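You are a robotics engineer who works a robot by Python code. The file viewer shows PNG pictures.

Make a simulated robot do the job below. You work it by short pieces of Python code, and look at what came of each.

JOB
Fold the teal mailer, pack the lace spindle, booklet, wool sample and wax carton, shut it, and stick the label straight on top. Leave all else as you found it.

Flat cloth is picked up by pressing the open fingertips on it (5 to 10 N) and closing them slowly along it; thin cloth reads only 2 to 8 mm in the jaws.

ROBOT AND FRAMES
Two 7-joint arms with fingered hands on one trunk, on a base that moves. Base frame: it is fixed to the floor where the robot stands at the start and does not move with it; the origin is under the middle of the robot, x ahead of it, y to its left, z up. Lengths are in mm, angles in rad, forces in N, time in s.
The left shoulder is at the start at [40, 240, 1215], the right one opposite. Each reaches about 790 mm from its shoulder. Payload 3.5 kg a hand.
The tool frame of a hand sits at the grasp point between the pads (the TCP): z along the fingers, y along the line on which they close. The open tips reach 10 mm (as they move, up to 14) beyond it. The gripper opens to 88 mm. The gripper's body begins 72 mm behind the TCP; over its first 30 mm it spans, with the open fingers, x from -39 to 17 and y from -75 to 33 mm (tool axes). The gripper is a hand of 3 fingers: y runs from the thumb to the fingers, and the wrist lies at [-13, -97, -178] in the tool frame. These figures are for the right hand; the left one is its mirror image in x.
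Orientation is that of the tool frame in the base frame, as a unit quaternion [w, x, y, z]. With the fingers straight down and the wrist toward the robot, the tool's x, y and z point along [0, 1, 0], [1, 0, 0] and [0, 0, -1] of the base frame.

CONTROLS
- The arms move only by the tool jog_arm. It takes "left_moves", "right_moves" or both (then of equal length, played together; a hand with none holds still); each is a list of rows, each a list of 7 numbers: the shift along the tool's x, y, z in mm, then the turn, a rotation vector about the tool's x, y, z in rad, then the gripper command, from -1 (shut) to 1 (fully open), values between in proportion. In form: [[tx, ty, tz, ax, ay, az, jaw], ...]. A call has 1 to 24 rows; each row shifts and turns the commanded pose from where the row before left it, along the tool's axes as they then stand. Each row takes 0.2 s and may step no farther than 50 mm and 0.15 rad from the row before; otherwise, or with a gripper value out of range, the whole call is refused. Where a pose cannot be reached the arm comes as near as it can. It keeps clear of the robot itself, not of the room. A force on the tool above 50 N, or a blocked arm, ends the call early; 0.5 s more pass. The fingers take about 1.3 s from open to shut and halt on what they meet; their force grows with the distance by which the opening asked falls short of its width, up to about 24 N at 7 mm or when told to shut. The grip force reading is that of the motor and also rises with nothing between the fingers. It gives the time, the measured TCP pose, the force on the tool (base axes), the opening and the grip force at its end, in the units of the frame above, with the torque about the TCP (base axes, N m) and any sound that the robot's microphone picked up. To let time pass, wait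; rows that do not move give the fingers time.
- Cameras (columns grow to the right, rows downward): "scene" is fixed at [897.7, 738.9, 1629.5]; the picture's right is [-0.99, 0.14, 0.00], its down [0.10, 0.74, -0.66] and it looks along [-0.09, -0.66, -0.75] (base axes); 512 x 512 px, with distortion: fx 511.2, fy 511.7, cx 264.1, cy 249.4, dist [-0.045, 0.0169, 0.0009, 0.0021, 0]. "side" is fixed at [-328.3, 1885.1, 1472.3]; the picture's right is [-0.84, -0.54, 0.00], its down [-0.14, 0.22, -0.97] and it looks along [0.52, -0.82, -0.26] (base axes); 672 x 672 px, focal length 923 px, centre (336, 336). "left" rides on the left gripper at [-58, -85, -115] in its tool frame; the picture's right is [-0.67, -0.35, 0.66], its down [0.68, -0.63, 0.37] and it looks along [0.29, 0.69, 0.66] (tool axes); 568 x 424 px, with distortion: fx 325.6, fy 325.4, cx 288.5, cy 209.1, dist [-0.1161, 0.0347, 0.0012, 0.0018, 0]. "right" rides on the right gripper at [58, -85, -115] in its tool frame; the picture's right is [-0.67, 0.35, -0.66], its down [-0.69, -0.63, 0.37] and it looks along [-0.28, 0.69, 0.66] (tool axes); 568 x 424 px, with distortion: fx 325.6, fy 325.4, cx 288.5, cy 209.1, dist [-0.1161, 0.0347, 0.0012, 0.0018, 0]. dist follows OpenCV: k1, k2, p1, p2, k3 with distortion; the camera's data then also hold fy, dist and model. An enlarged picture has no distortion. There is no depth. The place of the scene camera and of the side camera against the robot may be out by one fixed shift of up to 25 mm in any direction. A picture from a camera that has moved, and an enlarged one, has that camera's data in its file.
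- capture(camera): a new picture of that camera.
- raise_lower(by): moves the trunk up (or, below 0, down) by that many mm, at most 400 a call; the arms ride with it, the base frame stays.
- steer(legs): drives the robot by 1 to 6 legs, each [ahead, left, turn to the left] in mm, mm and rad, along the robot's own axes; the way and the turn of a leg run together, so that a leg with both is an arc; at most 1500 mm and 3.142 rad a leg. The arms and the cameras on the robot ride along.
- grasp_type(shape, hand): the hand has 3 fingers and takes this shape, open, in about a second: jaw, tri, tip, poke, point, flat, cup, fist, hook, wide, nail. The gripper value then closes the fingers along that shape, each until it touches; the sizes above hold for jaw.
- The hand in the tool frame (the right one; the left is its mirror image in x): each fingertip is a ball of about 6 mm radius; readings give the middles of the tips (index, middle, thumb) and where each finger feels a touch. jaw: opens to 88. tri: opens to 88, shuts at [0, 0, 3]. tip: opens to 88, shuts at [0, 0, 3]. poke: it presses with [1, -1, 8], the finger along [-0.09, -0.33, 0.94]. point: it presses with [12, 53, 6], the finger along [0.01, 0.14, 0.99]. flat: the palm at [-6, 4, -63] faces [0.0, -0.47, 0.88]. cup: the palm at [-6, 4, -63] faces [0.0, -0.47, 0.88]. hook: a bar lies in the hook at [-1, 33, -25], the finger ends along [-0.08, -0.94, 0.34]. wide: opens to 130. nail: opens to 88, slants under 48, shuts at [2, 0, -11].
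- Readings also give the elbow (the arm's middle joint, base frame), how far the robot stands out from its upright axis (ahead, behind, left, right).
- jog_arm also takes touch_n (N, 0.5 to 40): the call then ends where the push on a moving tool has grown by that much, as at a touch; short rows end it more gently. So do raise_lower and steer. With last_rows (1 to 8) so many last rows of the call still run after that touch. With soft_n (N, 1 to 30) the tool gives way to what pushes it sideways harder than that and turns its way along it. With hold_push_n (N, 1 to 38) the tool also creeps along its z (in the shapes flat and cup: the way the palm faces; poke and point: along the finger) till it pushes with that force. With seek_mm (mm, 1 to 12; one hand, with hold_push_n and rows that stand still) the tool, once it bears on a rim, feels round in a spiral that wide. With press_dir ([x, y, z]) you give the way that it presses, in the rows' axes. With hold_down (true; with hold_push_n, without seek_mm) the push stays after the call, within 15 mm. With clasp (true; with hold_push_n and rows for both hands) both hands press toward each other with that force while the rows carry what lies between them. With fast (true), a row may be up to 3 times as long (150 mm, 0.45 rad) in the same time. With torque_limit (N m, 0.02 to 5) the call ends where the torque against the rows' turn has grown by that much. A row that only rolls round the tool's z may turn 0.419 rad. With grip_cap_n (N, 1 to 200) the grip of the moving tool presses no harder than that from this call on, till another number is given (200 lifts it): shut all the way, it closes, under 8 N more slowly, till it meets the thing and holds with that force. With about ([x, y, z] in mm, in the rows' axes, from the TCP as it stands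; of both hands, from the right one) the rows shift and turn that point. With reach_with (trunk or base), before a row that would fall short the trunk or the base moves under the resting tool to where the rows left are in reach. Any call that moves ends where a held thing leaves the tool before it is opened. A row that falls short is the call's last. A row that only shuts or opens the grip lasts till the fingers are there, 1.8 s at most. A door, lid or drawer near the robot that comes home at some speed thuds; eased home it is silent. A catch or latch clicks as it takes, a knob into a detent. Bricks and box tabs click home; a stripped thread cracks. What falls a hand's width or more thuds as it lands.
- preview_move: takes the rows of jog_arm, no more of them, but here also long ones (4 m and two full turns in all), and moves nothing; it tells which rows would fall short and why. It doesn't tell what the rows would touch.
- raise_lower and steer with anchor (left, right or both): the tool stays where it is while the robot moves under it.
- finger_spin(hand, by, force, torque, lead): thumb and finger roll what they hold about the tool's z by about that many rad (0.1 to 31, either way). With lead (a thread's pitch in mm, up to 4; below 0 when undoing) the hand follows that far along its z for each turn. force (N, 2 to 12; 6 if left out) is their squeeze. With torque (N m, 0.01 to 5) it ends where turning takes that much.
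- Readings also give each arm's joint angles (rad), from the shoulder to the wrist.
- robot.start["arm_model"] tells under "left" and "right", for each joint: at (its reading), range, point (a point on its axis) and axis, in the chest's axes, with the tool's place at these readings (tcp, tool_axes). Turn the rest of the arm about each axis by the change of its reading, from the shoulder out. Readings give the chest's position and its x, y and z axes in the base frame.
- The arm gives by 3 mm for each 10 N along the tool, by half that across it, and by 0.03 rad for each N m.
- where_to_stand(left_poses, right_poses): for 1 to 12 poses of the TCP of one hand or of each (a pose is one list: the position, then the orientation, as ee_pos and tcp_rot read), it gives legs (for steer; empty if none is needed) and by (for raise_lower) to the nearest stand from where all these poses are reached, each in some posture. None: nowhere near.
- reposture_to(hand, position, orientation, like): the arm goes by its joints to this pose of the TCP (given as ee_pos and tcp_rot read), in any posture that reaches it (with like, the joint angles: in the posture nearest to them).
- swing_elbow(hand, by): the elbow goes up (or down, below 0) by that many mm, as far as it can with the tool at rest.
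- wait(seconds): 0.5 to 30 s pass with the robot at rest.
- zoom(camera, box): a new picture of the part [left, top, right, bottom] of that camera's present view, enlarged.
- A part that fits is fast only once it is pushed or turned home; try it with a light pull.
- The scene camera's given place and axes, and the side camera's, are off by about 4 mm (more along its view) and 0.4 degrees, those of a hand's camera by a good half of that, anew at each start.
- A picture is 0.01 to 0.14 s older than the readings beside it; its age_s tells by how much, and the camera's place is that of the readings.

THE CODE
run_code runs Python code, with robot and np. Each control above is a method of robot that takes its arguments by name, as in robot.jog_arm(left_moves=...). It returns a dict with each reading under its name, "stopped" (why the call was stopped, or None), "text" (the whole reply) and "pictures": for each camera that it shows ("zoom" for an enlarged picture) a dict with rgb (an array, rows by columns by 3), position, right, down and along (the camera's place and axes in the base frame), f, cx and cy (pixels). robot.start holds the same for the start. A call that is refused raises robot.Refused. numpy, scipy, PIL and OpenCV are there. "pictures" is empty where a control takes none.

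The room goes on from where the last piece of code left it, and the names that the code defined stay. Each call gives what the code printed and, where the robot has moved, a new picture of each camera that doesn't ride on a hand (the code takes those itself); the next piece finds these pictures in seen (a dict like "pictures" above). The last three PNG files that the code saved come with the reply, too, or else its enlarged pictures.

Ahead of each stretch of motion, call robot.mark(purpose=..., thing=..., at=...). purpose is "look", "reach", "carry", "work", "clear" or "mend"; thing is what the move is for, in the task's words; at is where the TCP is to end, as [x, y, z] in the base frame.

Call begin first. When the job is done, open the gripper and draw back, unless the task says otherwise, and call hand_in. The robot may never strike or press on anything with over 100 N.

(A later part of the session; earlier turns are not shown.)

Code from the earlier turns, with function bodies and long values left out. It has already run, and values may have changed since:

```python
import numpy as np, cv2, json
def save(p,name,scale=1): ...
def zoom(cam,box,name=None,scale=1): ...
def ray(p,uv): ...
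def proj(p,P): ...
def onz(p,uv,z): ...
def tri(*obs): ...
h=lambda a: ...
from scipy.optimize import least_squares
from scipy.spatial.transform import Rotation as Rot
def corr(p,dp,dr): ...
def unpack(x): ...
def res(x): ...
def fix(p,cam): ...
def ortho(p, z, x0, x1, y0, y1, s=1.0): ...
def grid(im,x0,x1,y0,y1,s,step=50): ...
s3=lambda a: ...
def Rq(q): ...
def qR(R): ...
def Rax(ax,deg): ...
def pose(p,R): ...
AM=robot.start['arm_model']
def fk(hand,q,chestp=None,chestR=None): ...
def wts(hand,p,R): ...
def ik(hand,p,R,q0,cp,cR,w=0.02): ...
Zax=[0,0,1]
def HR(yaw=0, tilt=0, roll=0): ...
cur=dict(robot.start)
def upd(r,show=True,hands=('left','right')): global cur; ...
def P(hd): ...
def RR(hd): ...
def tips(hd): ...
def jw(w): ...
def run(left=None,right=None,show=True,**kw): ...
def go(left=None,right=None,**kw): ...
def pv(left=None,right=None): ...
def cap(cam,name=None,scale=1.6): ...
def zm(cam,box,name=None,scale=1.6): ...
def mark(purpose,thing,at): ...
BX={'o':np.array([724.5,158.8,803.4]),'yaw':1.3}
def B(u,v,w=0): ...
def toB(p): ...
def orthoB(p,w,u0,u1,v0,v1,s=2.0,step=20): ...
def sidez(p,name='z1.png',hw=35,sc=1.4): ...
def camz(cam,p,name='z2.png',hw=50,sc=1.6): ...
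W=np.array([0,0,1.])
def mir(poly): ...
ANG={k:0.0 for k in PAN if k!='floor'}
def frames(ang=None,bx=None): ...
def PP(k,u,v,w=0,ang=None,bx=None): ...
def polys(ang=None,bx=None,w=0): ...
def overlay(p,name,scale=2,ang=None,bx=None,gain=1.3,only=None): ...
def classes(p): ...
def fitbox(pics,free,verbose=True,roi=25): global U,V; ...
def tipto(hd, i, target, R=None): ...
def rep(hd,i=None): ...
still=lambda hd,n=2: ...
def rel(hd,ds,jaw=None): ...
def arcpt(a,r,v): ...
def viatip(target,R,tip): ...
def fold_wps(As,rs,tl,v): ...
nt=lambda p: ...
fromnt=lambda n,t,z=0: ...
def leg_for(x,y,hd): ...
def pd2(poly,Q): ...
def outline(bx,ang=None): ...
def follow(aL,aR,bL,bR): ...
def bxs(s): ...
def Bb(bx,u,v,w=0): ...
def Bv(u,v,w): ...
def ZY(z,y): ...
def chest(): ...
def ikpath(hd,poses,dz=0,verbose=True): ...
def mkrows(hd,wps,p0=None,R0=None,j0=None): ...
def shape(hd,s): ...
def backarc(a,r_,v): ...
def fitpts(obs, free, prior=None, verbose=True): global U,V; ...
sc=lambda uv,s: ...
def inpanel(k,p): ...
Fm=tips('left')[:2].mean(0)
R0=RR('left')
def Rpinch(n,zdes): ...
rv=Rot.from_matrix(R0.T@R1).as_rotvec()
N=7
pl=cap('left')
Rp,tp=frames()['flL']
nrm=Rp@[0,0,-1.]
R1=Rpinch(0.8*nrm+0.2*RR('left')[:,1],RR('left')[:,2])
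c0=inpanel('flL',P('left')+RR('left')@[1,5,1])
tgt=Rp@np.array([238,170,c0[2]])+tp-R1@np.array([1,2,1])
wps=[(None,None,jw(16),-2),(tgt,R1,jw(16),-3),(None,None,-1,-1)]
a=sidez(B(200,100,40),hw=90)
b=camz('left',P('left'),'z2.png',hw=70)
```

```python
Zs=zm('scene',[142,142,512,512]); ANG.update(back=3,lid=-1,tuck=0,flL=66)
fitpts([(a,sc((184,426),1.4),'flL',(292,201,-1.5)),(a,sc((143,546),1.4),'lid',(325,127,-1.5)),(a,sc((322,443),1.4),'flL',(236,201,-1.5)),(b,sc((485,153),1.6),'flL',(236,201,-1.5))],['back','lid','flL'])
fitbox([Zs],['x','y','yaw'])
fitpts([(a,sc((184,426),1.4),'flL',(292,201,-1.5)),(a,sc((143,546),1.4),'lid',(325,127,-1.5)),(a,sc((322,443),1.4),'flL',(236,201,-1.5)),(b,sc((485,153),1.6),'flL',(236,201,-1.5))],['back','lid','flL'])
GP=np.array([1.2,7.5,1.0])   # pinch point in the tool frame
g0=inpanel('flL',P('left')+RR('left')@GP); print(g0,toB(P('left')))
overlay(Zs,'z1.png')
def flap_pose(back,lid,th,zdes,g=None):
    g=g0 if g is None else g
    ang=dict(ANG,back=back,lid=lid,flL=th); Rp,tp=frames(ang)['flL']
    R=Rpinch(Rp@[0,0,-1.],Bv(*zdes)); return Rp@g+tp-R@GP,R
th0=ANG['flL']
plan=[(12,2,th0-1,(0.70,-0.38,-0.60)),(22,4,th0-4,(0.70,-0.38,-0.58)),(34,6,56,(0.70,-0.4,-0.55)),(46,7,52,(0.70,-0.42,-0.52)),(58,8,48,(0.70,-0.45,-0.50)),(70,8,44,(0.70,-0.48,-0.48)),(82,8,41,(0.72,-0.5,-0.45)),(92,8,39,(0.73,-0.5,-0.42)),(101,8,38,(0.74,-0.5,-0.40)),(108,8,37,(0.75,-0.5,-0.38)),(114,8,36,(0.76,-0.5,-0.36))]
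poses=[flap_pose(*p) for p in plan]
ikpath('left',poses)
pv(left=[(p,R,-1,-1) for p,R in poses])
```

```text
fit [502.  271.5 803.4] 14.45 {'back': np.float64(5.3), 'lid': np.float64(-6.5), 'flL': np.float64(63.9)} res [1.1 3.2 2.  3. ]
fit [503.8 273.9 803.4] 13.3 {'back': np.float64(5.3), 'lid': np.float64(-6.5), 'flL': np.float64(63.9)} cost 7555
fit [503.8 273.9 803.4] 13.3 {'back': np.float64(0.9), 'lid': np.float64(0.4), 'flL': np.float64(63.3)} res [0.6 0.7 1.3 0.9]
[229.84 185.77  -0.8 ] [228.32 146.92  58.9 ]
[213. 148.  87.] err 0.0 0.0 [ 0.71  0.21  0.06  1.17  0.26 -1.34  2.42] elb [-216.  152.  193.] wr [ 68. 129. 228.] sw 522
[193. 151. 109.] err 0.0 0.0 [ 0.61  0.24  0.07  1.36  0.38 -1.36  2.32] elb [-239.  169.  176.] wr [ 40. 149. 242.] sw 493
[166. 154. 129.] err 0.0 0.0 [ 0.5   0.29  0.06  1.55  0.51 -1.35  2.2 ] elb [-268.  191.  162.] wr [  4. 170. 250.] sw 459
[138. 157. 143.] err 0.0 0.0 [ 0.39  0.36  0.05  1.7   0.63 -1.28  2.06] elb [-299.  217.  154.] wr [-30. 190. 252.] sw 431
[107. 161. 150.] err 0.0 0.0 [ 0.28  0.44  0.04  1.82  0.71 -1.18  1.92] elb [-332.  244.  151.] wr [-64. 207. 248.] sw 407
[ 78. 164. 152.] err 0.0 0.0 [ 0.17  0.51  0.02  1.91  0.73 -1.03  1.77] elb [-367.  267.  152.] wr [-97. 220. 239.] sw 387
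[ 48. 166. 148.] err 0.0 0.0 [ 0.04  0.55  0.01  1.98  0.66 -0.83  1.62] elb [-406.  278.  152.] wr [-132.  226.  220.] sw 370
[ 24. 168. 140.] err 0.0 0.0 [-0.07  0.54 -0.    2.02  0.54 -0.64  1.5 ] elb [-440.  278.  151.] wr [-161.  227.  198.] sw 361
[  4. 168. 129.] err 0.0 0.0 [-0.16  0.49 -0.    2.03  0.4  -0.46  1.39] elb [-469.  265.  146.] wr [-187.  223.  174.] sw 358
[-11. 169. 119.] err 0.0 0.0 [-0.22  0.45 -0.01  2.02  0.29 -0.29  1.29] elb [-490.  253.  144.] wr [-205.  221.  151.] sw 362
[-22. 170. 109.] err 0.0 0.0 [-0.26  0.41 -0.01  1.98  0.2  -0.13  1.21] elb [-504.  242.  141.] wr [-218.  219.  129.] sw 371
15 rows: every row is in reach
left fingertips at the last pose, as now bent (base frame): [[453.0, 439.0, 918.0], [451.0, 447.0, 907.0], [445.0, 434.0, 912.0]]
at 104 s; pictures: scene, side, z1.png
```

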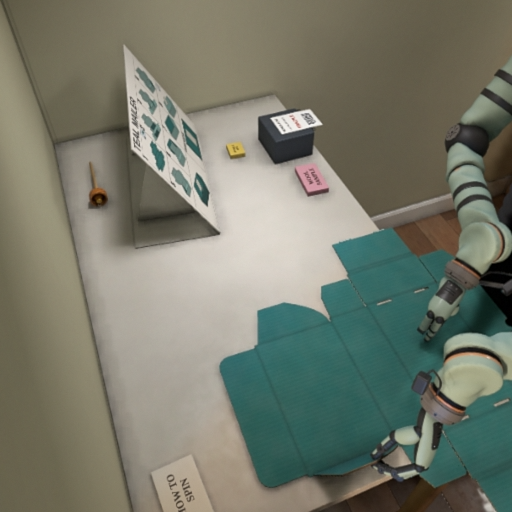

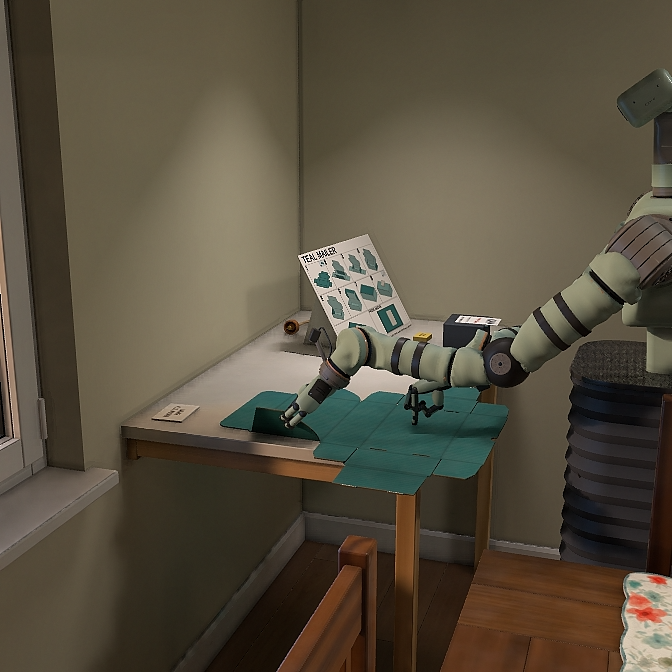

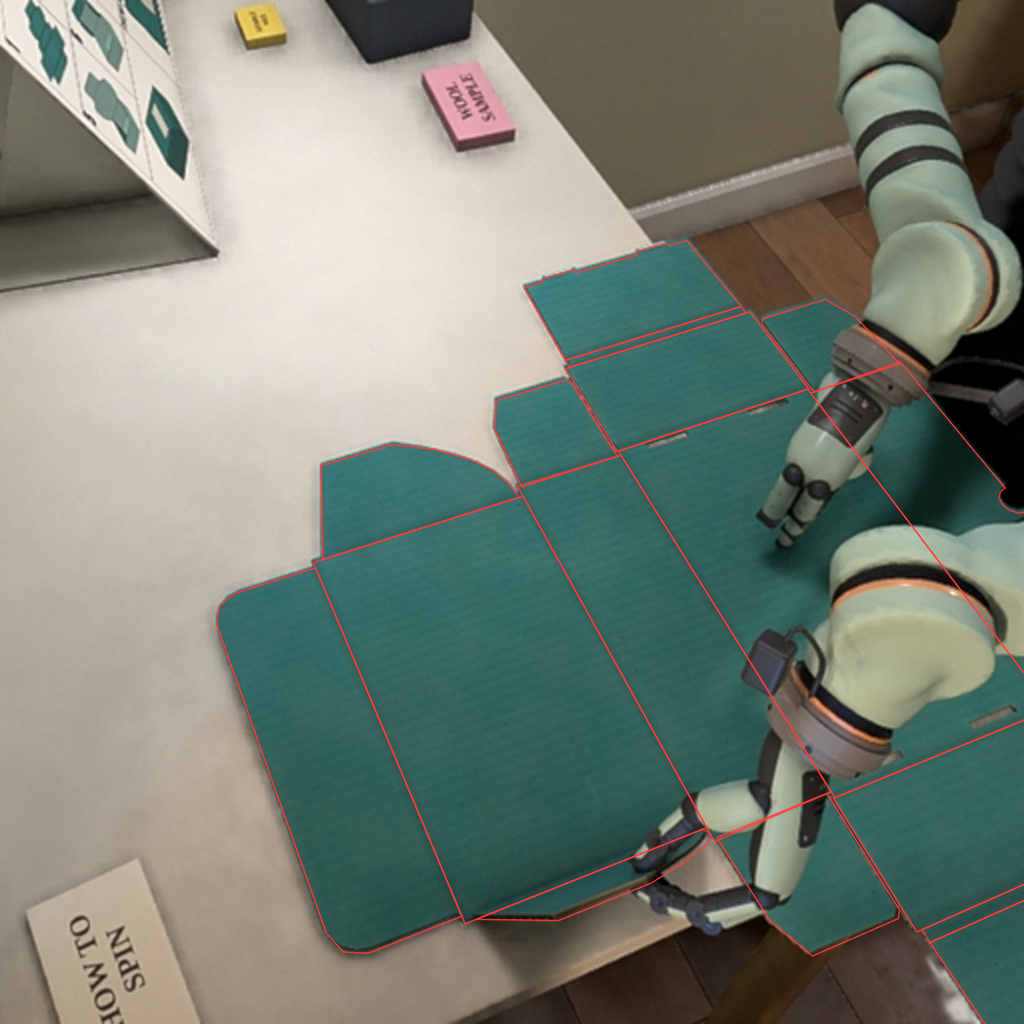

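```python
print(cur['left_joint angles'],toB(cur['left_elbow']),toB(cur['right_elbow']))
def ik_elb(hd,p,R,q0,elb,cp_=None,cR_=None):
    if cp_ is None: cp_,cR_=chest()
    lo,hi=np.array(AM[hd]['range']).T
    def f(q):
        t,Rt,pts=fk(hd,q,cp_,cR_)
        return np.r_[(t-p)/100,Rot.from_matrix(Rt@R.T).as_rotvec()*2,(pts[3][2]-elb)/500,0.002*(q-q0)]
    s=least_squares(f,np.clip(q0,lo+0.03,hi-0.03),bounds=(lo+0.02,hi-0.02)); return s.x
def ikpath(hd,poses,dz=0,q0=None,every=1):
    cp_,cR_=chest(); q=np.array(cur[hd+'_joint angles']) if q0 is None else q0; out=[]
    for i,(p,R) in enumerate(poses):
        q,e,a,pts=ik(hd,np.array(p,float),R,q,cp_+[0,0,dz],cR_,0.005)
        if i%every==0 or i==len(poses)-1: print(toB(p).round(),'err',round(e,1),round(a,1),q,'elb',toB(pts[3]).round(),'wr',toB(pts[5]).round(),'sw',round(np.linalg.norm(pts[5]-pts[1])))
        out.append(q)
    return out
g1=np.array([238,169,-1.0])
poses=[flap_pose(*p,g=g1) for p in [(1,0,63,(0.70,-0.38,-0.60))]+plan]
for up in (50,100):
    q=np.array(cur['left_joint angles']); q[2]+=0.3
    q=ik_elb('left',poses[0][0],poses[0][1],q,cur['left_elbow'][2]+up); print(up); ikpath('left',poses,q0=q,every=3)
    q=np.array(cur['left_joint angles']); q[2]-=0.5
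    q=ik_elb('left',poses[0][0],poses[0][1],q,cur['left_elbow'][2]+up); print(up); ikpath('left',poses,q0=q,every=3)
```

```text
[0.78, 0.204, 0.037, 0.963, 0.194, -1.216, 2.475] [-205.28  147.88  207.2 ] [-256.19 -347.9   168.7 ]
50
[237. 140.  44.] err 0.0 0.0 [ 0.95  0.44 -0.67  0.77  0.6  -1.14  2.88] elb [-167.  182.  257.] wr [102. 108. 192.] sw 566
[182. 145. 124.] err 0.0 0.0 [ 0.68  0.78 -0.61  1.48  0.69 -1.13  2.75] elb [-235.  294.  248.] wr [ 20. 161. 245.] sw 472
[ 91. 152. 157.] err 0.0 0.0 [ 0.39  1.07 -0.56  1.89  0.45 -0.79  2.56] elb [-320.  369.  271.] wr [-83. 208. 244.] sw 390
[ 11. 155. 140.] err 0.0 0.0 [-0.04  0.92 -0.35  2.06 -0.29 -0.6   2.5 ] elb [-425.  356.  218.] wr [-179.  210.  185.] sw 351
[-18. 156. 122.] err 0.0 0.0 [-0.21  0.67 -0.23  2.03 -0.81 -0.37  2.52] elb [-481.  305.  174.] wr [-214.  206.  141.] sw 360
50
[237. 140.  44.] err 0.0 0.0 [ 0.95  0.44 -0.67  0.77  0.6  -1.14  2.88] elb [-167.  182.  257.] wr [102. 108. 192.] sw 566
[182. 145. 124.] err 0.0 0.0 [ 0.68  0.78 -0.61  1.48  0.69 -1.13  2.75] elb [-235.  294.  248.] wr [ 20. 161. 245.] sw 472
[ 91. 152. 157.] err 0.0 0.0 [ 0.39  1.07 -0.56  1.89  0.45 -0.79  2.56] elb [-320.  369.  271.] wr [-83. 208. 244.] sw 390
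[ 11. 155. 140.] err 0.0 0.0 [-0.04  0.92 -0.35  2.06 -0.29 -0.6   2.5 ] elb [-425.  356.  218.] wr [-179.  210.  185.] sw 351
[-18. 156. 122.] err 0.0 0.0 [-0.21  0.67 -0.23  2.03 -0.81 -0.37  2.52] elb [-481.  305.  174.] wr [-214.  206.  141.] sw 360
100
[237. 140.  44.] err 0.0 0.0 [ 1.02  0.5  -0.92  0.78  0.76 -1.1   2.98] elb [-159.  193.  275.] wr [102. 108. 192.] sw 565
[182. 145. 124.] err 0.0 0.0 [ 0.8   0.9  -0.84  1.49  0.72 -1.05  2.92] elb [-222.  311.  285.] wr [ 20. 161. 245.] sw 471
[ 91. 152. 157.] err 0.0 0.0 [ 0.52  1.19 -0.77  1.9   0.34 -0.76  2.8 ] elb [-304.  380.  309.] wr [-83. 208. 244.] sw 388
[ 11. 155. 140.] err 0.0 0.0 [ 0.08  1.11 -0.57  2.07 -0.44 -0.73  2.9 ] elb [-394.  384.  263.] wr [-179.  210.  185.] sw 349
[-18. 156. 122.] err 0.0 0.0 [-0.1   0.95 -0.48  2.03 -0.91 -0.68  2.98] elb [-443.  360.  223.] wr [-214.  206.  141.] sw 358
100
[237. 140.  44.] err 0.0 0.0 [ 1.02  0.5  -0.92  0.78  0.76 -1.1   2.98] elb [-159.  193.  275.] wr [102. 108. 192.] sw 565
[182. 145. 124.] err 0.0 0.0 [ 0.8   0.9  -0.84  1.49  0.72 -1.05  2.92] elb [-222.  311.  285.] wr [ 20. 161. 245.] sw 471
[ 91. 152. 157.] err 0.0 0.0 [ 0.52  1.19 -0.77  1.9   0.34 -0.76  2.8 ] elb [-304.  380.  309.] wr [-83. 208. 244.] sw 388
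[ 11. 155. 140.] err 0.0 0.0 [ 0.08  1.11 -0.57  2.07 -0.44 -0.73  2.9 ] elb [-394.  384.  263.] wr [-179.  210.  185.] sw 349
[-18. 156. 122.] err 0.0 0.0 [-0.1   0.95 -0.48  2.03 -0.91 -0.68  2.98] elb [-443.  360.  223.] wr [-214.  206.  141.] sw 358
at 104 s; pictures: none, as the robot has not moved
```

```python
zd=lambda s:np.array((0.70,-0.38,-0.60))*(1-s)+np.array((0.80,-0.1,-0.58))*s
plan=[(b_,min(6,b_/5),63,zd(b_/114)) for b_ in (1,10,21,33,45,57,69,81,92,101,108,114)]
poses=[flap_pose(*p,g=g1) for p in plan]
ikpath('left',poses)
for p,R in poses[::3]+poses[-1:]:
    print((Rax(Zax,-BX['yaw'])@R).T[2], 'cam',toB(p+R@[-58,-85,-115]).round())
print('right cam',toB(P('right')+RR('right')@[58,-85,-115]).round(),'wrist',toB(P('right')+RR('right')@[-13,-97,-178]).round())
```

```text
[237. 140.  44.] err 0.0 0.0 [ 0.87  0.19  0.01  0.77  0.12 -1.16  2.56] elb [-182.  134.  226.] wr [102. 108. 192.] sw 566
[227. 140.  70.] err 0.0 0.0 [ 0.77  0.2   0.02  1.02  0.18 -1.24  2.47] elb [-204.  146.  203.] wr [ 82. 116. 210.] sw 541
[208. 140.  98.] err 0.0 0.0 [ 0.66  0.22  0.01  1.26  0.26 -1.3   2.39] elb [-227.  159.  184.] wr [ 54. 125. 230.] sw 509
[183. 139. 123.] err 0.0 0.0 [ 0.57  0.25 -0.    1.47  0.32 -1.37  2.31] elb [-252.  172.  168.] wr [ 22. 131. 247.] sw 474
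[155. 139. 142.] err 0.0 0.0 [ 0.48  0.27 -0.02  1.65  0.35 -1.42  2.26] elb [-275.  184.  156.] wr [-11. 134. 258.] sw 440
[124. 139. 154.] err 0.0 0.0 [ 0.39  0.29 -0.04  1.82  0.35 -1.46  2.23] elb [-300.  194.  145.] wr [-46. 133. 265.] sw 406
[ 91. 139. 159.] err 0.0 0.0 [ 0.3   0.31 -0.08  1.96  0.31 -1.48  2.2 ] elb [-329.  204.  137.] wr [-82. 130. 265.] sw 374
[ 57. 139. 158.] err 0.0 0.0 [ 0.19  0.33 -0.13  2.08  0.22 -1.48  2.19] elb [-360.  212.  130.] wr [-119.  123.  257.] sw 346
[ 28. 139. 150.] err 0.0 0.0 [ 0.09  0.35 -0.19  2.17  0.1  -1.45  2.2 ] elb [-392.  218.  126.] wr [-151.  114.  243.] sw 326
[  5. 139. 140.] err 0.0 0.0 [ 0.01  0.36 -0.25  2.21 -0.04 -1.42  2.23] elb [-418.  221.  125.] wr [-175.  105.  227.] sw 316
[-12. 139. 129.] err 0.0 0.0 [-0.04  0.36 -0.3   2.22 -0.17 -1.39  2.27] elb [-437.  222.  125.] wr [-193.   97.  211.] sw 314
[-25. 139. 119.] err 0.0 0.0 [-0.09  0.36 -0.35  2.21 -0.29 -1.37  2.32] elb [-453.  221.  125.] wr [-206.   91.  196.] sw 315
[ 0.7  -0.33 -0.63] cam [197. 120. 191.]
[ 0.7  -0.45 -0.55] cam [115. 120. 261.]
[ 0.69 -0.42 -0.59] cam [  7. 101. 283.]
[ 0.74 -0.27 -0.62] cam [-88.  73. 244.]
[ 0.77 -0.19 -0.61] cam [-118.   60.  214.]
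right cam [-118.  -15.   97.] wrist [-116.  -91.  155.]
at 104 s; pictures: none, as the robot has not moved
```

```python
p1,R1=poses[0]
mark('mend','teal mailer lid flap',p1)
r=run(left=mkrows('left',[(None,None,jw(14),-2),(p1+W*0.5,R1,jw(14),-2),(None,None,-1,-1)])+[[0,0,0,0,0,0,-1]]*3,grip_cap_n=22); rep('left')
g1=inpanel('flL',P('left')+RR('left')@(np.array(cur['left_fingertips'])*[[.25],[.25],[.5]]).sum(0)); GP=(np.array(cur['left_fingertips'])*[[.25],[.25],[.5]]).sum(0); print(g1,GP)
g1[2]=-1.5
poses=[flap_pose(*p,g=g1) for p in plan]
mark('work','teal mailer back wall',poses[6][0])
r=go(left=[(p,R,-1,18) for p,R in poses[1:7]]); rep('left'); print('elbow',toB(cur['left_elbow']),nt(np.array(cur['left_elbow'])))
ANG.update(back=69,lid=6,flL=63)
a=sidez(B(120,100,120),hw=110); overlay(a,'z1.png',1.4); b=camz('left',P('left'),'z2.png',hw=90)
```

```text
t 107.5 stopped: None
 left pos [703.7, 462.8, 845.3] F [-0.5, 1.9, 0.3] T [0.01, 0.03, 0.02] w 10.8 g 21.8
 right pos [518.6, 249.5, 810.0] F [-0.9, -2.4, 13.1] T [0.12, -0.08, -0.04] w 0.2 g 0.0
  left_mean force: [-0.32, 2.54, 0.17]
  left_touch: [[-5.1, 11.7, 2.0], [8.7, 10.7, 2.2], [-0.8, 8.7, -1.1]]
  right_mean force: [-0.88, -1.94, 14.45]
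  right_still pressing with: 14
  right_touch: [[2.8, 7.3, 8.7], None, None]
  left joints allow a turn about the tool's z of: [1.222, -0.524]
left tips(tool) [[-5.2, 14.0, 1.2], [9.4, 14.4, 1.9], [-0.9, 3.7, -0.8]] in box frame [array([242.6, 151.6,  38.1]), array([232.7, 147.1,  28.2]), array([238.1, 141.7,  41.3])]
[238.68 167.34  -1.93] [0.6  8.95 0.37]
t 110.7 stopped: None
 left pos [559.6, 429.2, 962.4] F [1.8, 3.1, -2.2] T [-0.02, -0.03, 0.05] w 10.5 g 22.0
 right pos [518.4, 249.6, 810.3] F [-1.3, -2.6, 15.3] T [0.11, -0.07, -0.04] w 0.2 g 0.1
  left_touch: [[-5.6, 10.8, 1.2], [8.3, 9.6, 2.7], [-0.3, 8.7, -1.2]]
  right_still pressing with: 14
  right_touch: [[4.1, 7.3, 8.7], None, None]
  left joints allow a turn about the tool's z of: [5.76, -1.222]
left tips(tool) [[-6.1, 13.2, 1.9], [7.6, 14.1, 2.2], [-0.9, 3.7, -0.8]] in box frame [array([100.7, 148.1, 161.2]), array([ 93.4, 151.3, 150. ]), array([ 91.6, 141.8, 159.8])]
elbow [-328.47  194.47  134.2 ] [233.19 339.54]
at 111 s; pictures: scene, side, z1.png, z2.png
```

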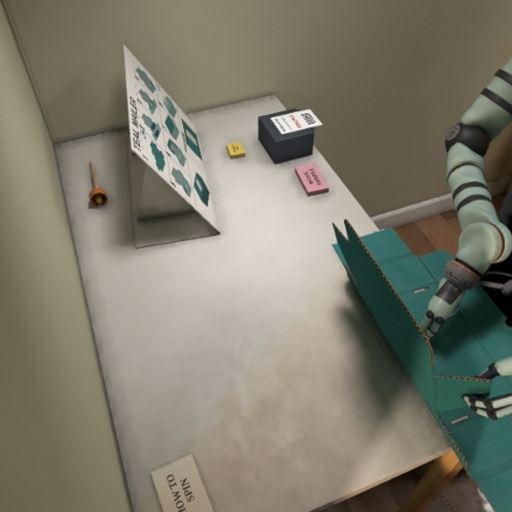

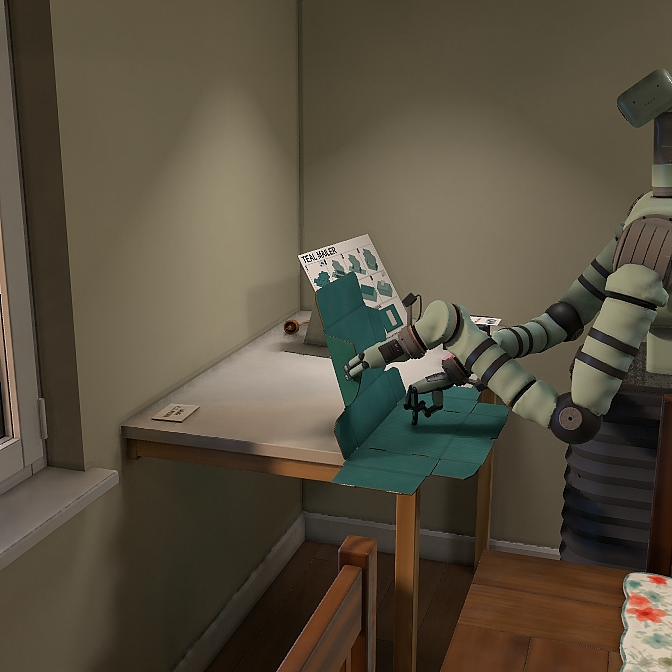

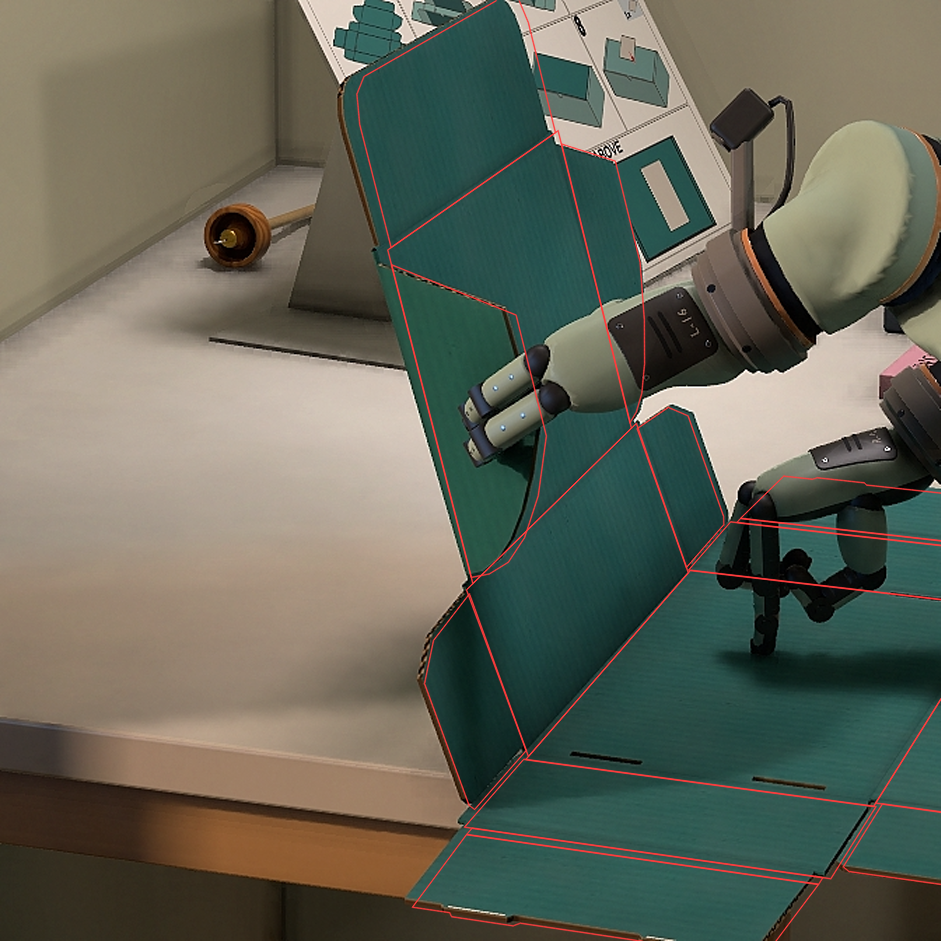

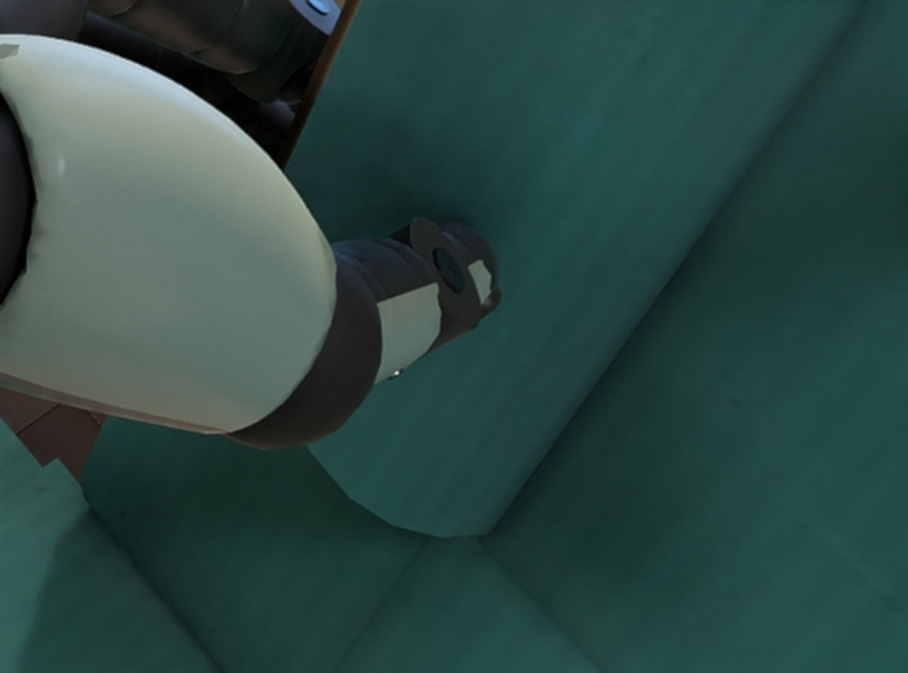

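```python
mark('work','teal mailer back wall',poses[10][0])
r=go(left=[(p,R,-1,18) for p,R in poses[7:11]]); rep('left'); print('elbow',toB(cur['left_elbow']),nt(np.array(cur['left_elbow'])))
ANG.update(back=108,lid=6,flL=63)
a=sidez(B(50,100,120),hw=110); overlay(a,'z1.png',1.4); c=zm('side',[560,330,672,480],'z2.png',1.2)
```

```text
t 112.8 stopped: None
 left pos [462.7, 405.1, 934.7] F [1.0, 3.4, 1.4] T [0.01, -0.12, 0.02] w 9.5 g 21.8
 right pos [517.9, 249.7, 810.3] F [-0.5, -1.6, 15.2] T [0.1, -0.08, 0.0] w 0.2 g 0.1
  left_touch: [[-6.2, 9.7, 1.8], [9.8, 8.9, 1.6], [-1.1, 6.8, -1.1]]
  right_still pressing with: 14
  right_touch: [[3.1, 6.6, 9.0], None, None]
  left joints allow a turn about the tool's z of: [2.793, -0.698]
left tips(tool) [[-6.6, 13.5, 2.0], [10.3, 13.1, 1.9], [-1.7, 3.2, -1.1]] in box frame [array([  0.6, 146.1, 137.7]), array([ -8.2, 152.4, 124.6]), array([ -8.5, 139.6, 133.9])]
elbow [-439.69  209.96  122.1 ] [122.39 357.75]
at 113 s; pictures: scene, side, z1.png, z2.png
```

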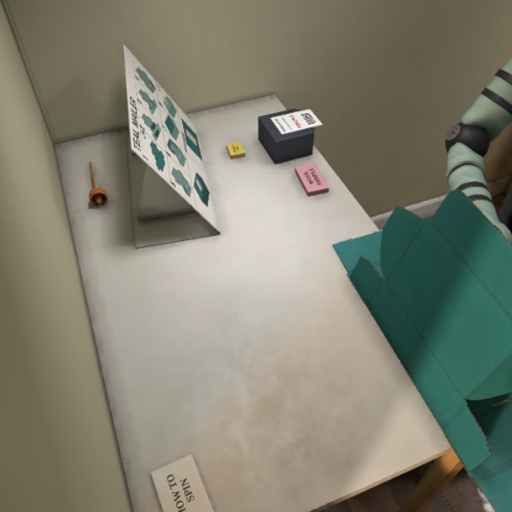

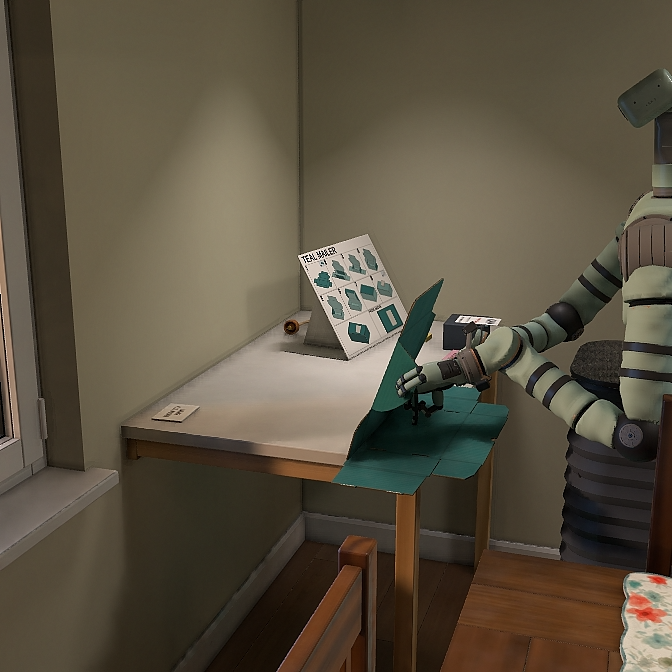

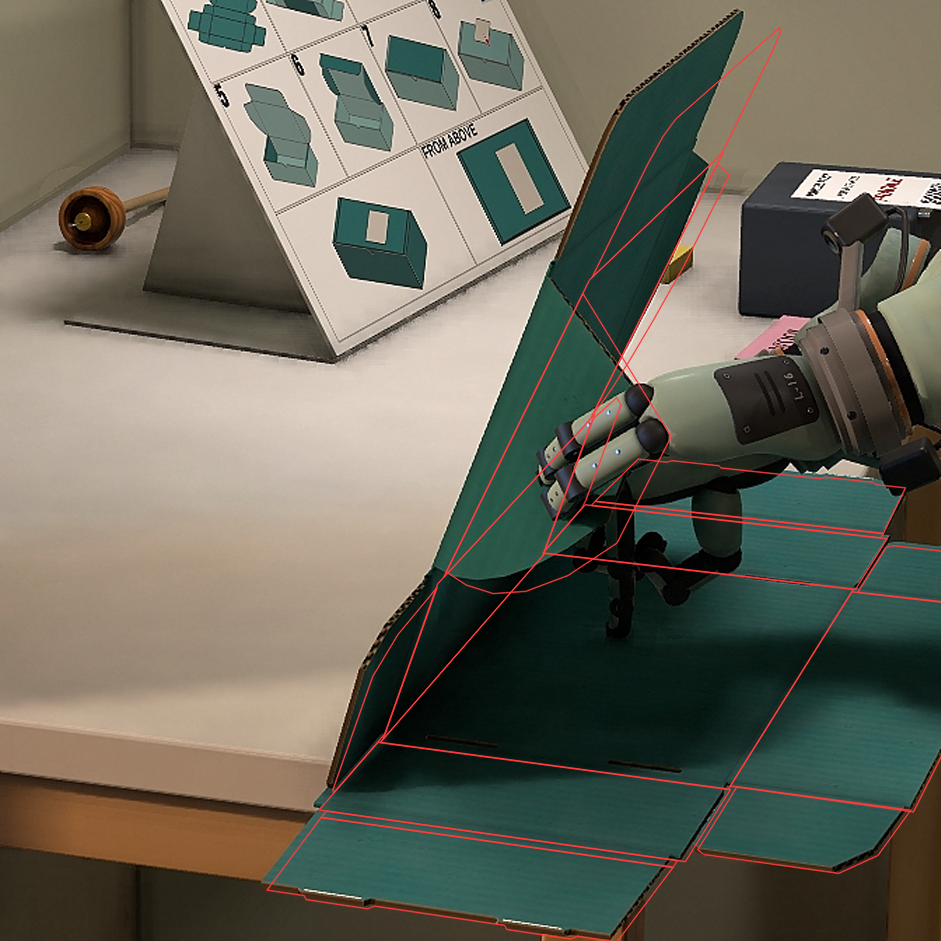

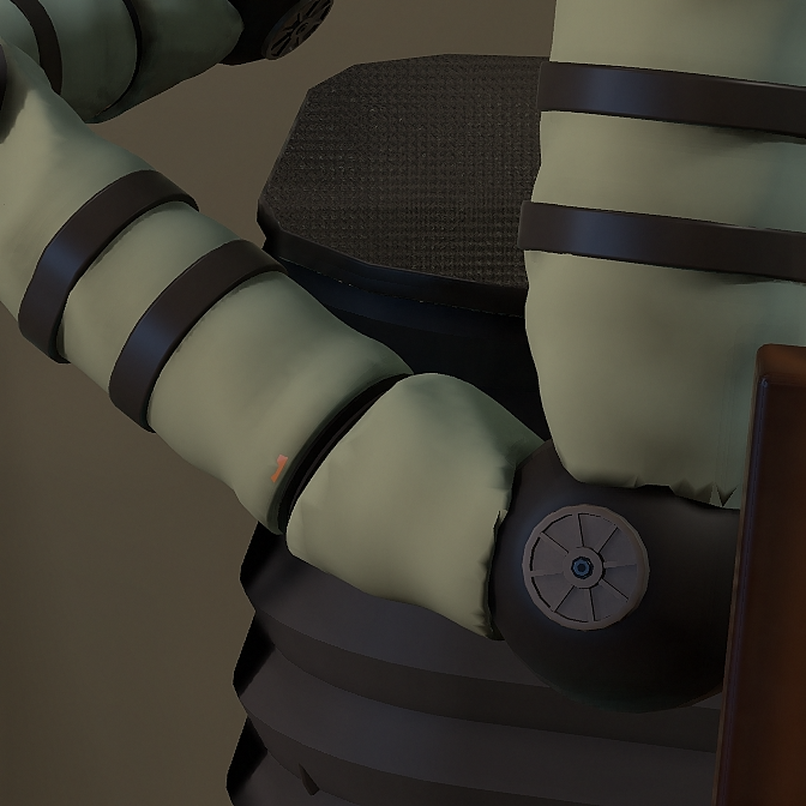

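```python
def Fb(hd,mean=True):
    k=hd+'_mean force' if mean else hd+'_contact_force'
    return np.array(cur[k])@Rax(Zax,BX['yaw'])
def rebase(hd,pa,pb): return P(hd)+(pb-pa)
pA=flap_pose(113,6,63,(0.73,-0.12,-0.66),g=g1); pB=flap_pose(119,5,63,(0.66,-0.15,-0.73),g=g1)
mark('work','teal mailer back wall',pB[0])
r=run(left=mkrows('left',[(pA[0],pA[1],-1,-1),(pB[0],pB[1],-1,-1)])+still('left',3)); print(Fb('left'),'elbow',nt(np.array(cur['left_elbow'])))
a=sidez(B(50,100,120),hw=110)
pC=[flap_pose(b_,l_,63,(0.70,-0.15,-0.70),g=g1) for b_,l_ in ((110,4),(101,3),(93,2))]
mark('work','teal mailer back wall',pC[-1][0])
r=run(left=mkrows('left',[(p,R,-1,-1) for p,R in pC])+still('left',4)); print(Fb('left'))
ANG.update(back=91,lid=0,flL=63)
a2=sidez(B(50,100,120),'z2.png',hw=110); overlay(a2,'z2.png',1.4)
```

```text
t 114.2 stopped: None
 left pos [438.2, 400.4, 915.2] F [-0.9, 2.8, 3.6] T [0.01, -0.12, 0.02] w 9.3 g 21.9
 right pos [518.7, 248.0, 810.8] F [0.2, -2.0, 13.3] T [0.11, -0.1, -0.03] w 0.2 g 0.1
  left_mean force: [-0.86, 2.06, 2.78]
  left_touch: [[-5.4, 9.8, 2.3], [10.0, 8.7, 2.2], [-0.1, 7.7, -0.2]]
  right_mean force: [0.4, -1.05, 14.06]
  right_still pressing with: 14
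  right_touch: [[3.4, 7.1, 9.3], None, None]
  left joints allow a turn about the tool's z of: [5.76, -0.524]
[-0.36  2.2   2.78] elbow [115.46 339.21]
t 115.7 stopped: None
 left pos [504.5, 415.5, 955.3] F [-0.5, 2.9, 1.0] T [0.07, 0.1, 0.04] w 8.9 g 21.9
 right pos [519.1, 248.3, 810.8] F [1.0, -1.3, 14.7] T [0.1, -0.11, 0.04] w 0.2 g 0.1
  left_mean force: [-0.95, 2.25, 1.81]
  left_touch: [[-6.2, 10.6, 2.2], [9.3, 8.7, 2.2], [-1.3, 7.1, -0.3]]
  right_mean force: [0.51, -0.93, 14.61]
  right_still pressing with: 14
  right_touch: [[3.7, 6.3, 8.5], None, None]
  left joints allow a turn about the tool's z of: [5.76, -0.524]
[-0.41  2.41  1.81]
at 116 s; pictures: scene, side, z1.png, z2.png
```

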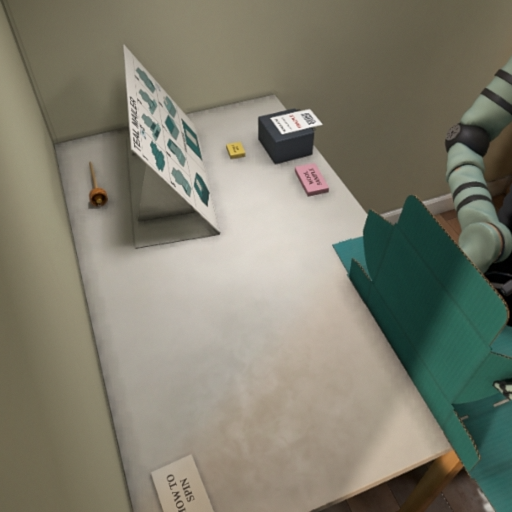

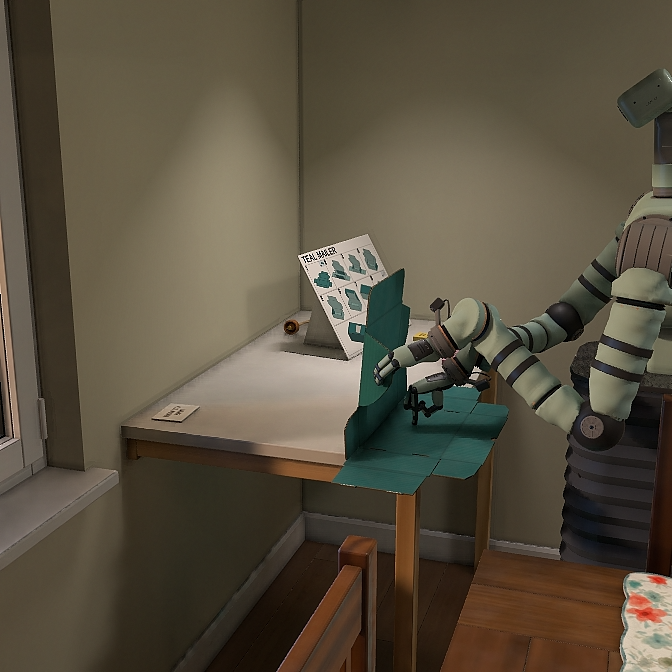

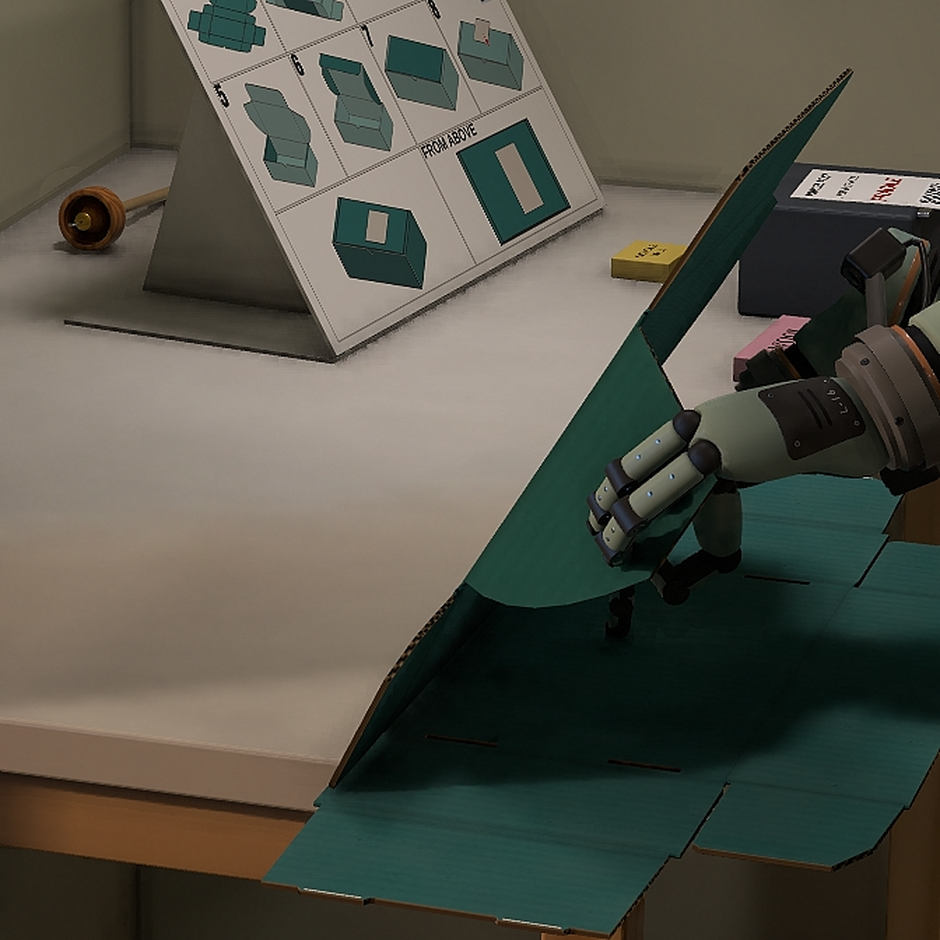

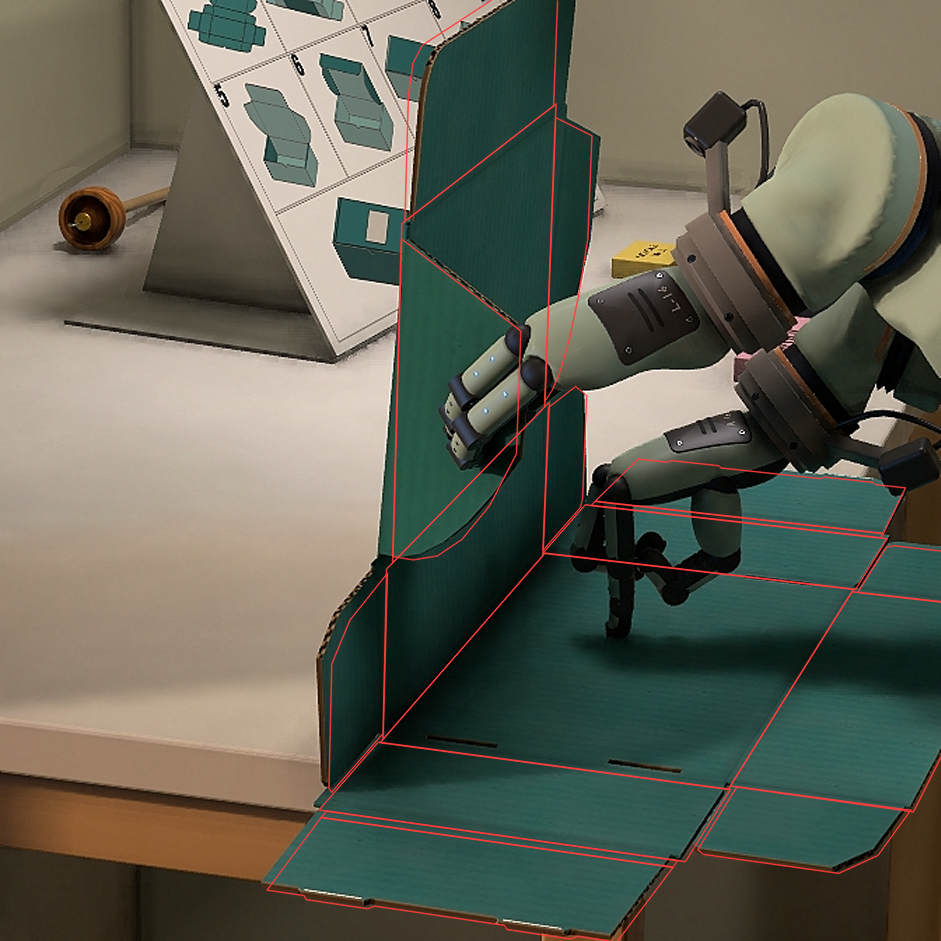

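```python
ANG.update(back=88,lid=4,flL=63)
fitpts([(a2,sc((319,657),1.4),'ebL',(146.5,212,-1.5)),(a2,sc((402,222),1.4),'lid',(325,127,-1.5)),(a2,sc((522,327),1.4),'flL',(292,201,-1.5)),(a2,sc((600,137),1.4),'flR',(292,-201,-1.5)),(a2,sc((263,881),1.4),'iL',(75.5,309.5,0)),(a2,sc((613,931),1.4),'iL',(-75.5,309.5,0))],['back','lid','flL'])
GP=(np.array(cur['left_fingertips'])*[[.25],[.25],[.5]]).sum(0)
g2=inpanel('flL',P('left')+RR('left')@GP); print(g2)
b0=ANG['back']
pl_=[flap_pose(b0,l_,ANG['flL']-3,(0.70,-0.25,-0.66),g=g2) for l_ in (-8,-22,-36,-50,-62,-72,-78)]
ikpath('left',pl_,every=2)
mark('work','teal mailer lid',pl_[-1][0])
r=run(left=mkrows('left',[(p,R,-1,-1) for p,R in pl_])+still('left',3)); print(Fb('left'))
ANG.update(lid=-78,flL=ANG['flL']-3)
a=sidez(B(120,100,100),hw=110); overlay(a,'z1.png',1.4)
```

```text
fit [503.8 273.9 803.4] 13.3 {'back': np.float64(88.4), 'lid': np.float64(4.3), 'flL': np.float64(64.8)} res [3.9 1.3 3.5 4.3 2.9 3.4]
[236.65 173.63   0.81]
[ 50. 140. 161.] err 0.0 0.0 [ 0.22  0.22 -0.02  2.1   0.33 -1.62  2.05] elb [-355.  182.  125.] wr [-116.  128.  276.] sw 342
[ 91. 140. 167.] err 0.0 0.0 [ 0.39  0.14  0.1   1.94  0.46 -1.72  2.14] elb [-306.  156.  137.] wr [-67. 139. 295.] sw 379
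[127. 140. 156.] err 0.0 0.0 [ 0.51  0.08  0.17  1.75  0.39 -1.74  2.3 ] elb [-273.  133.  152.] wr [-22. 132. 293.] sw 420
[146. 140. 141.] err 0.0 0.0 [ 0.58  0.05  0.18  1.62  0.3  -1.73  2.42] elb [-256.  121.  162.] wr [  4. 120. 285.] sw 446
t 117.9 stopped: None
 left pos [614.7, 441.8, 946.5] F [4.0, 4.0, 9.8] T [0.21, 0.04, -0.12] w 9.5 g 21.9
 right pos [518.8, 248.2, 810.8] F [0.3, -0.6, 13.4] T [0.06, -0.11, 0.02] w 0.2 g 0.0
  left_mean force: [3.47, 3.85, 9.89]
  left_touch: [[-4.1, 7.3, 1.1], [8.1, 13.4, 2.7], [-0.8, 6.3, -0.1]]
  right_mean force: [0.41, -0.91, 14.36]
  right_still pressing with: 14
  right_touch: [[2.9, 6.9, 8.9], None, None]
  left joints allow a turn about the tool's z of: [6.283, -1.92]
[4.26 2.95 9.89]
at 118 s; pictures: scene, side, z1.png
```

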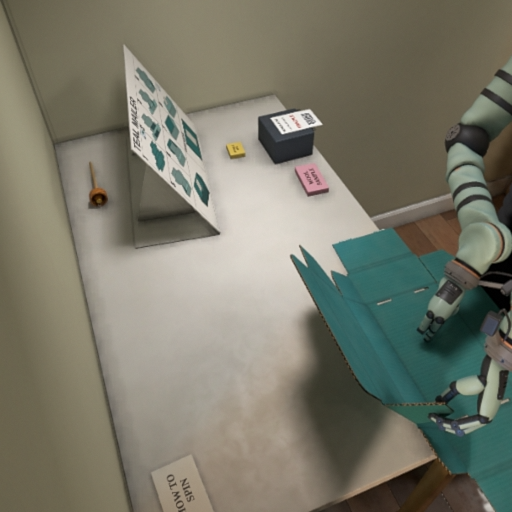

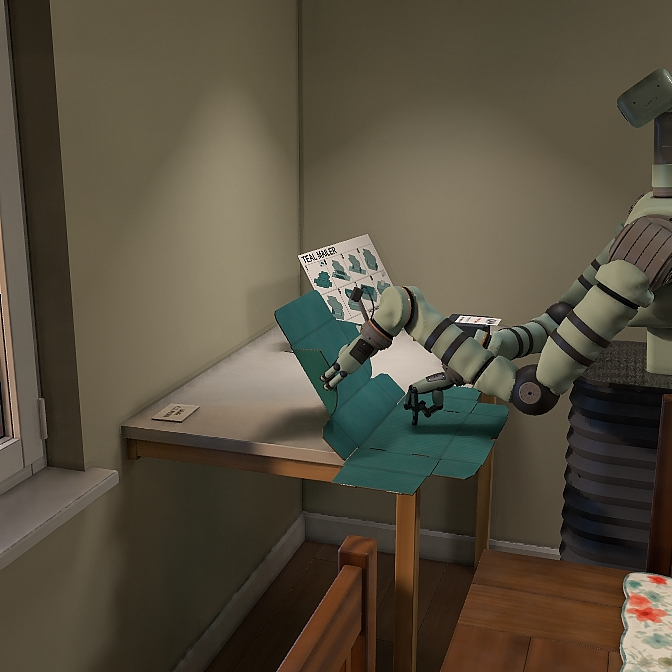

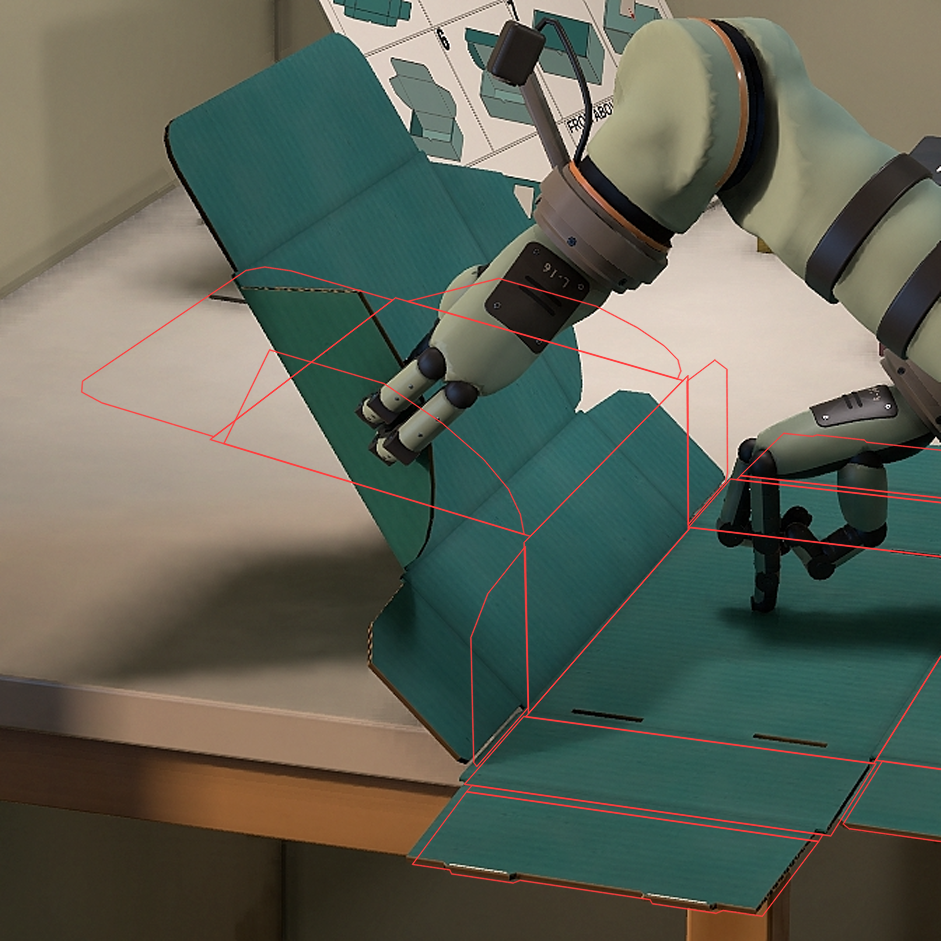

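```python
ANG.update(back=48,lid=14,flL=62)
fitpts([(a,sc((370,665),1.4),'ebL',(146.5,212,-1.5)),(a,sc((233,275),1.4),'lid',(325,127,-1.5)),(a,sc((361,291),1.4),'flL',(292,201,-1.5))],['back','lid','flL'])
GP=(np.array(cur['left_fingertips'])*[[.25],[.25],[.5]]).sum(0)
g2=inpanel('flL',P('left')+RR('left')@GP); print(g2)
th=ANG['flL']
plan=[(57,11,th,(0.70,-0.25,-0.66)),(68,8,th,(0.70,-0.22,-0.66)),(79,6,th,(0.70,-0.2,-0.67)),(90,5,th,(0.70,-0.18,-0.68)),(100,5,th,(0.70,-0.15,-0.69)),(109,5,th,(0.69,-0.15,-0.70)),(116.5,4,th,(0.66,-0.15,-0.73))]
poses=[flap_pose(*p,g=g2) for p in plan]
ikpath('left',poses,every=3)
mark('mend','teal mailer back wall',poses[-1][0])
r=run(left=mkrows('left',[(p,R,-1,-1) for p,R in poses])+still('left',3)); print(Fb('left'),'elbow',nt(np.array(cur['left_elbow'])))
ANG.update(back=116.5,lid=4)
a=sidez(B(50,100,120),hw=110); overlay(a,'z1.png',1.4)
```

```text
fit [503.8 273.9 803.4] 13.3 {'back': np.float64(43.9), 'lid': np.float64(13.3), 'flL': np.float64(65.1)} res [2.1 1.  0.3]
[237.07 169.48  -0.07]
[114. 137. 153.] err 0.0 0.0 [ 0.42  0.36 -0.13  1.83  0.39 -1.6   2.31] elb [-294.  210.  155.] wr [-48. 121. 274.] sw 403
[ 33. 137. 152.] err 0.0 0.0 [ 0.2   0.39 -0.23  2.14  0.23 -1.7   2.31] elb [-361.  225.  136.] wr [-134.  103.  262.] sw 332
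[-29. 137. 116.] err 0.0 0.0 [ 0.02  0.4  -0.42  2.22 -0.09 -1.73  2.4 ] elb [-419.  229.  129.] wr [-194.   72.  215.] sw 314
t 120.4 stopped: None
 left pos [441.1, 400.6, 918.0] F [0.7, 1.6, 1.2] T [0.05, -0.1, -0.02] w 9.7 g 21.8
 right pos [518.9, 248.2, 810.8] F [-0.2, -0.5, 14.2] T [0.11, -0.07, 0.01] w 0.2 g 0.0
  left_mean force: [0.76, 1.48, 1.65]
  left_touch: [[-4.4, 10.1, 2.2], [8.8, 9.9, 3.0], [-1.0, 7.9, -0.8]]
  right_mean force: [0.02, -0.56, 14.03]
  right_still pressing with: 14
  right_touch: [[2.7, 6.8, 9.2], None, None]
  left joints allow a turn about the tool's z of: [2.269, -0.698]
[1.08 1.27 1.65] elbow [139.72 373.37]
at 120 s; pictures: scene, side, z1.png
```

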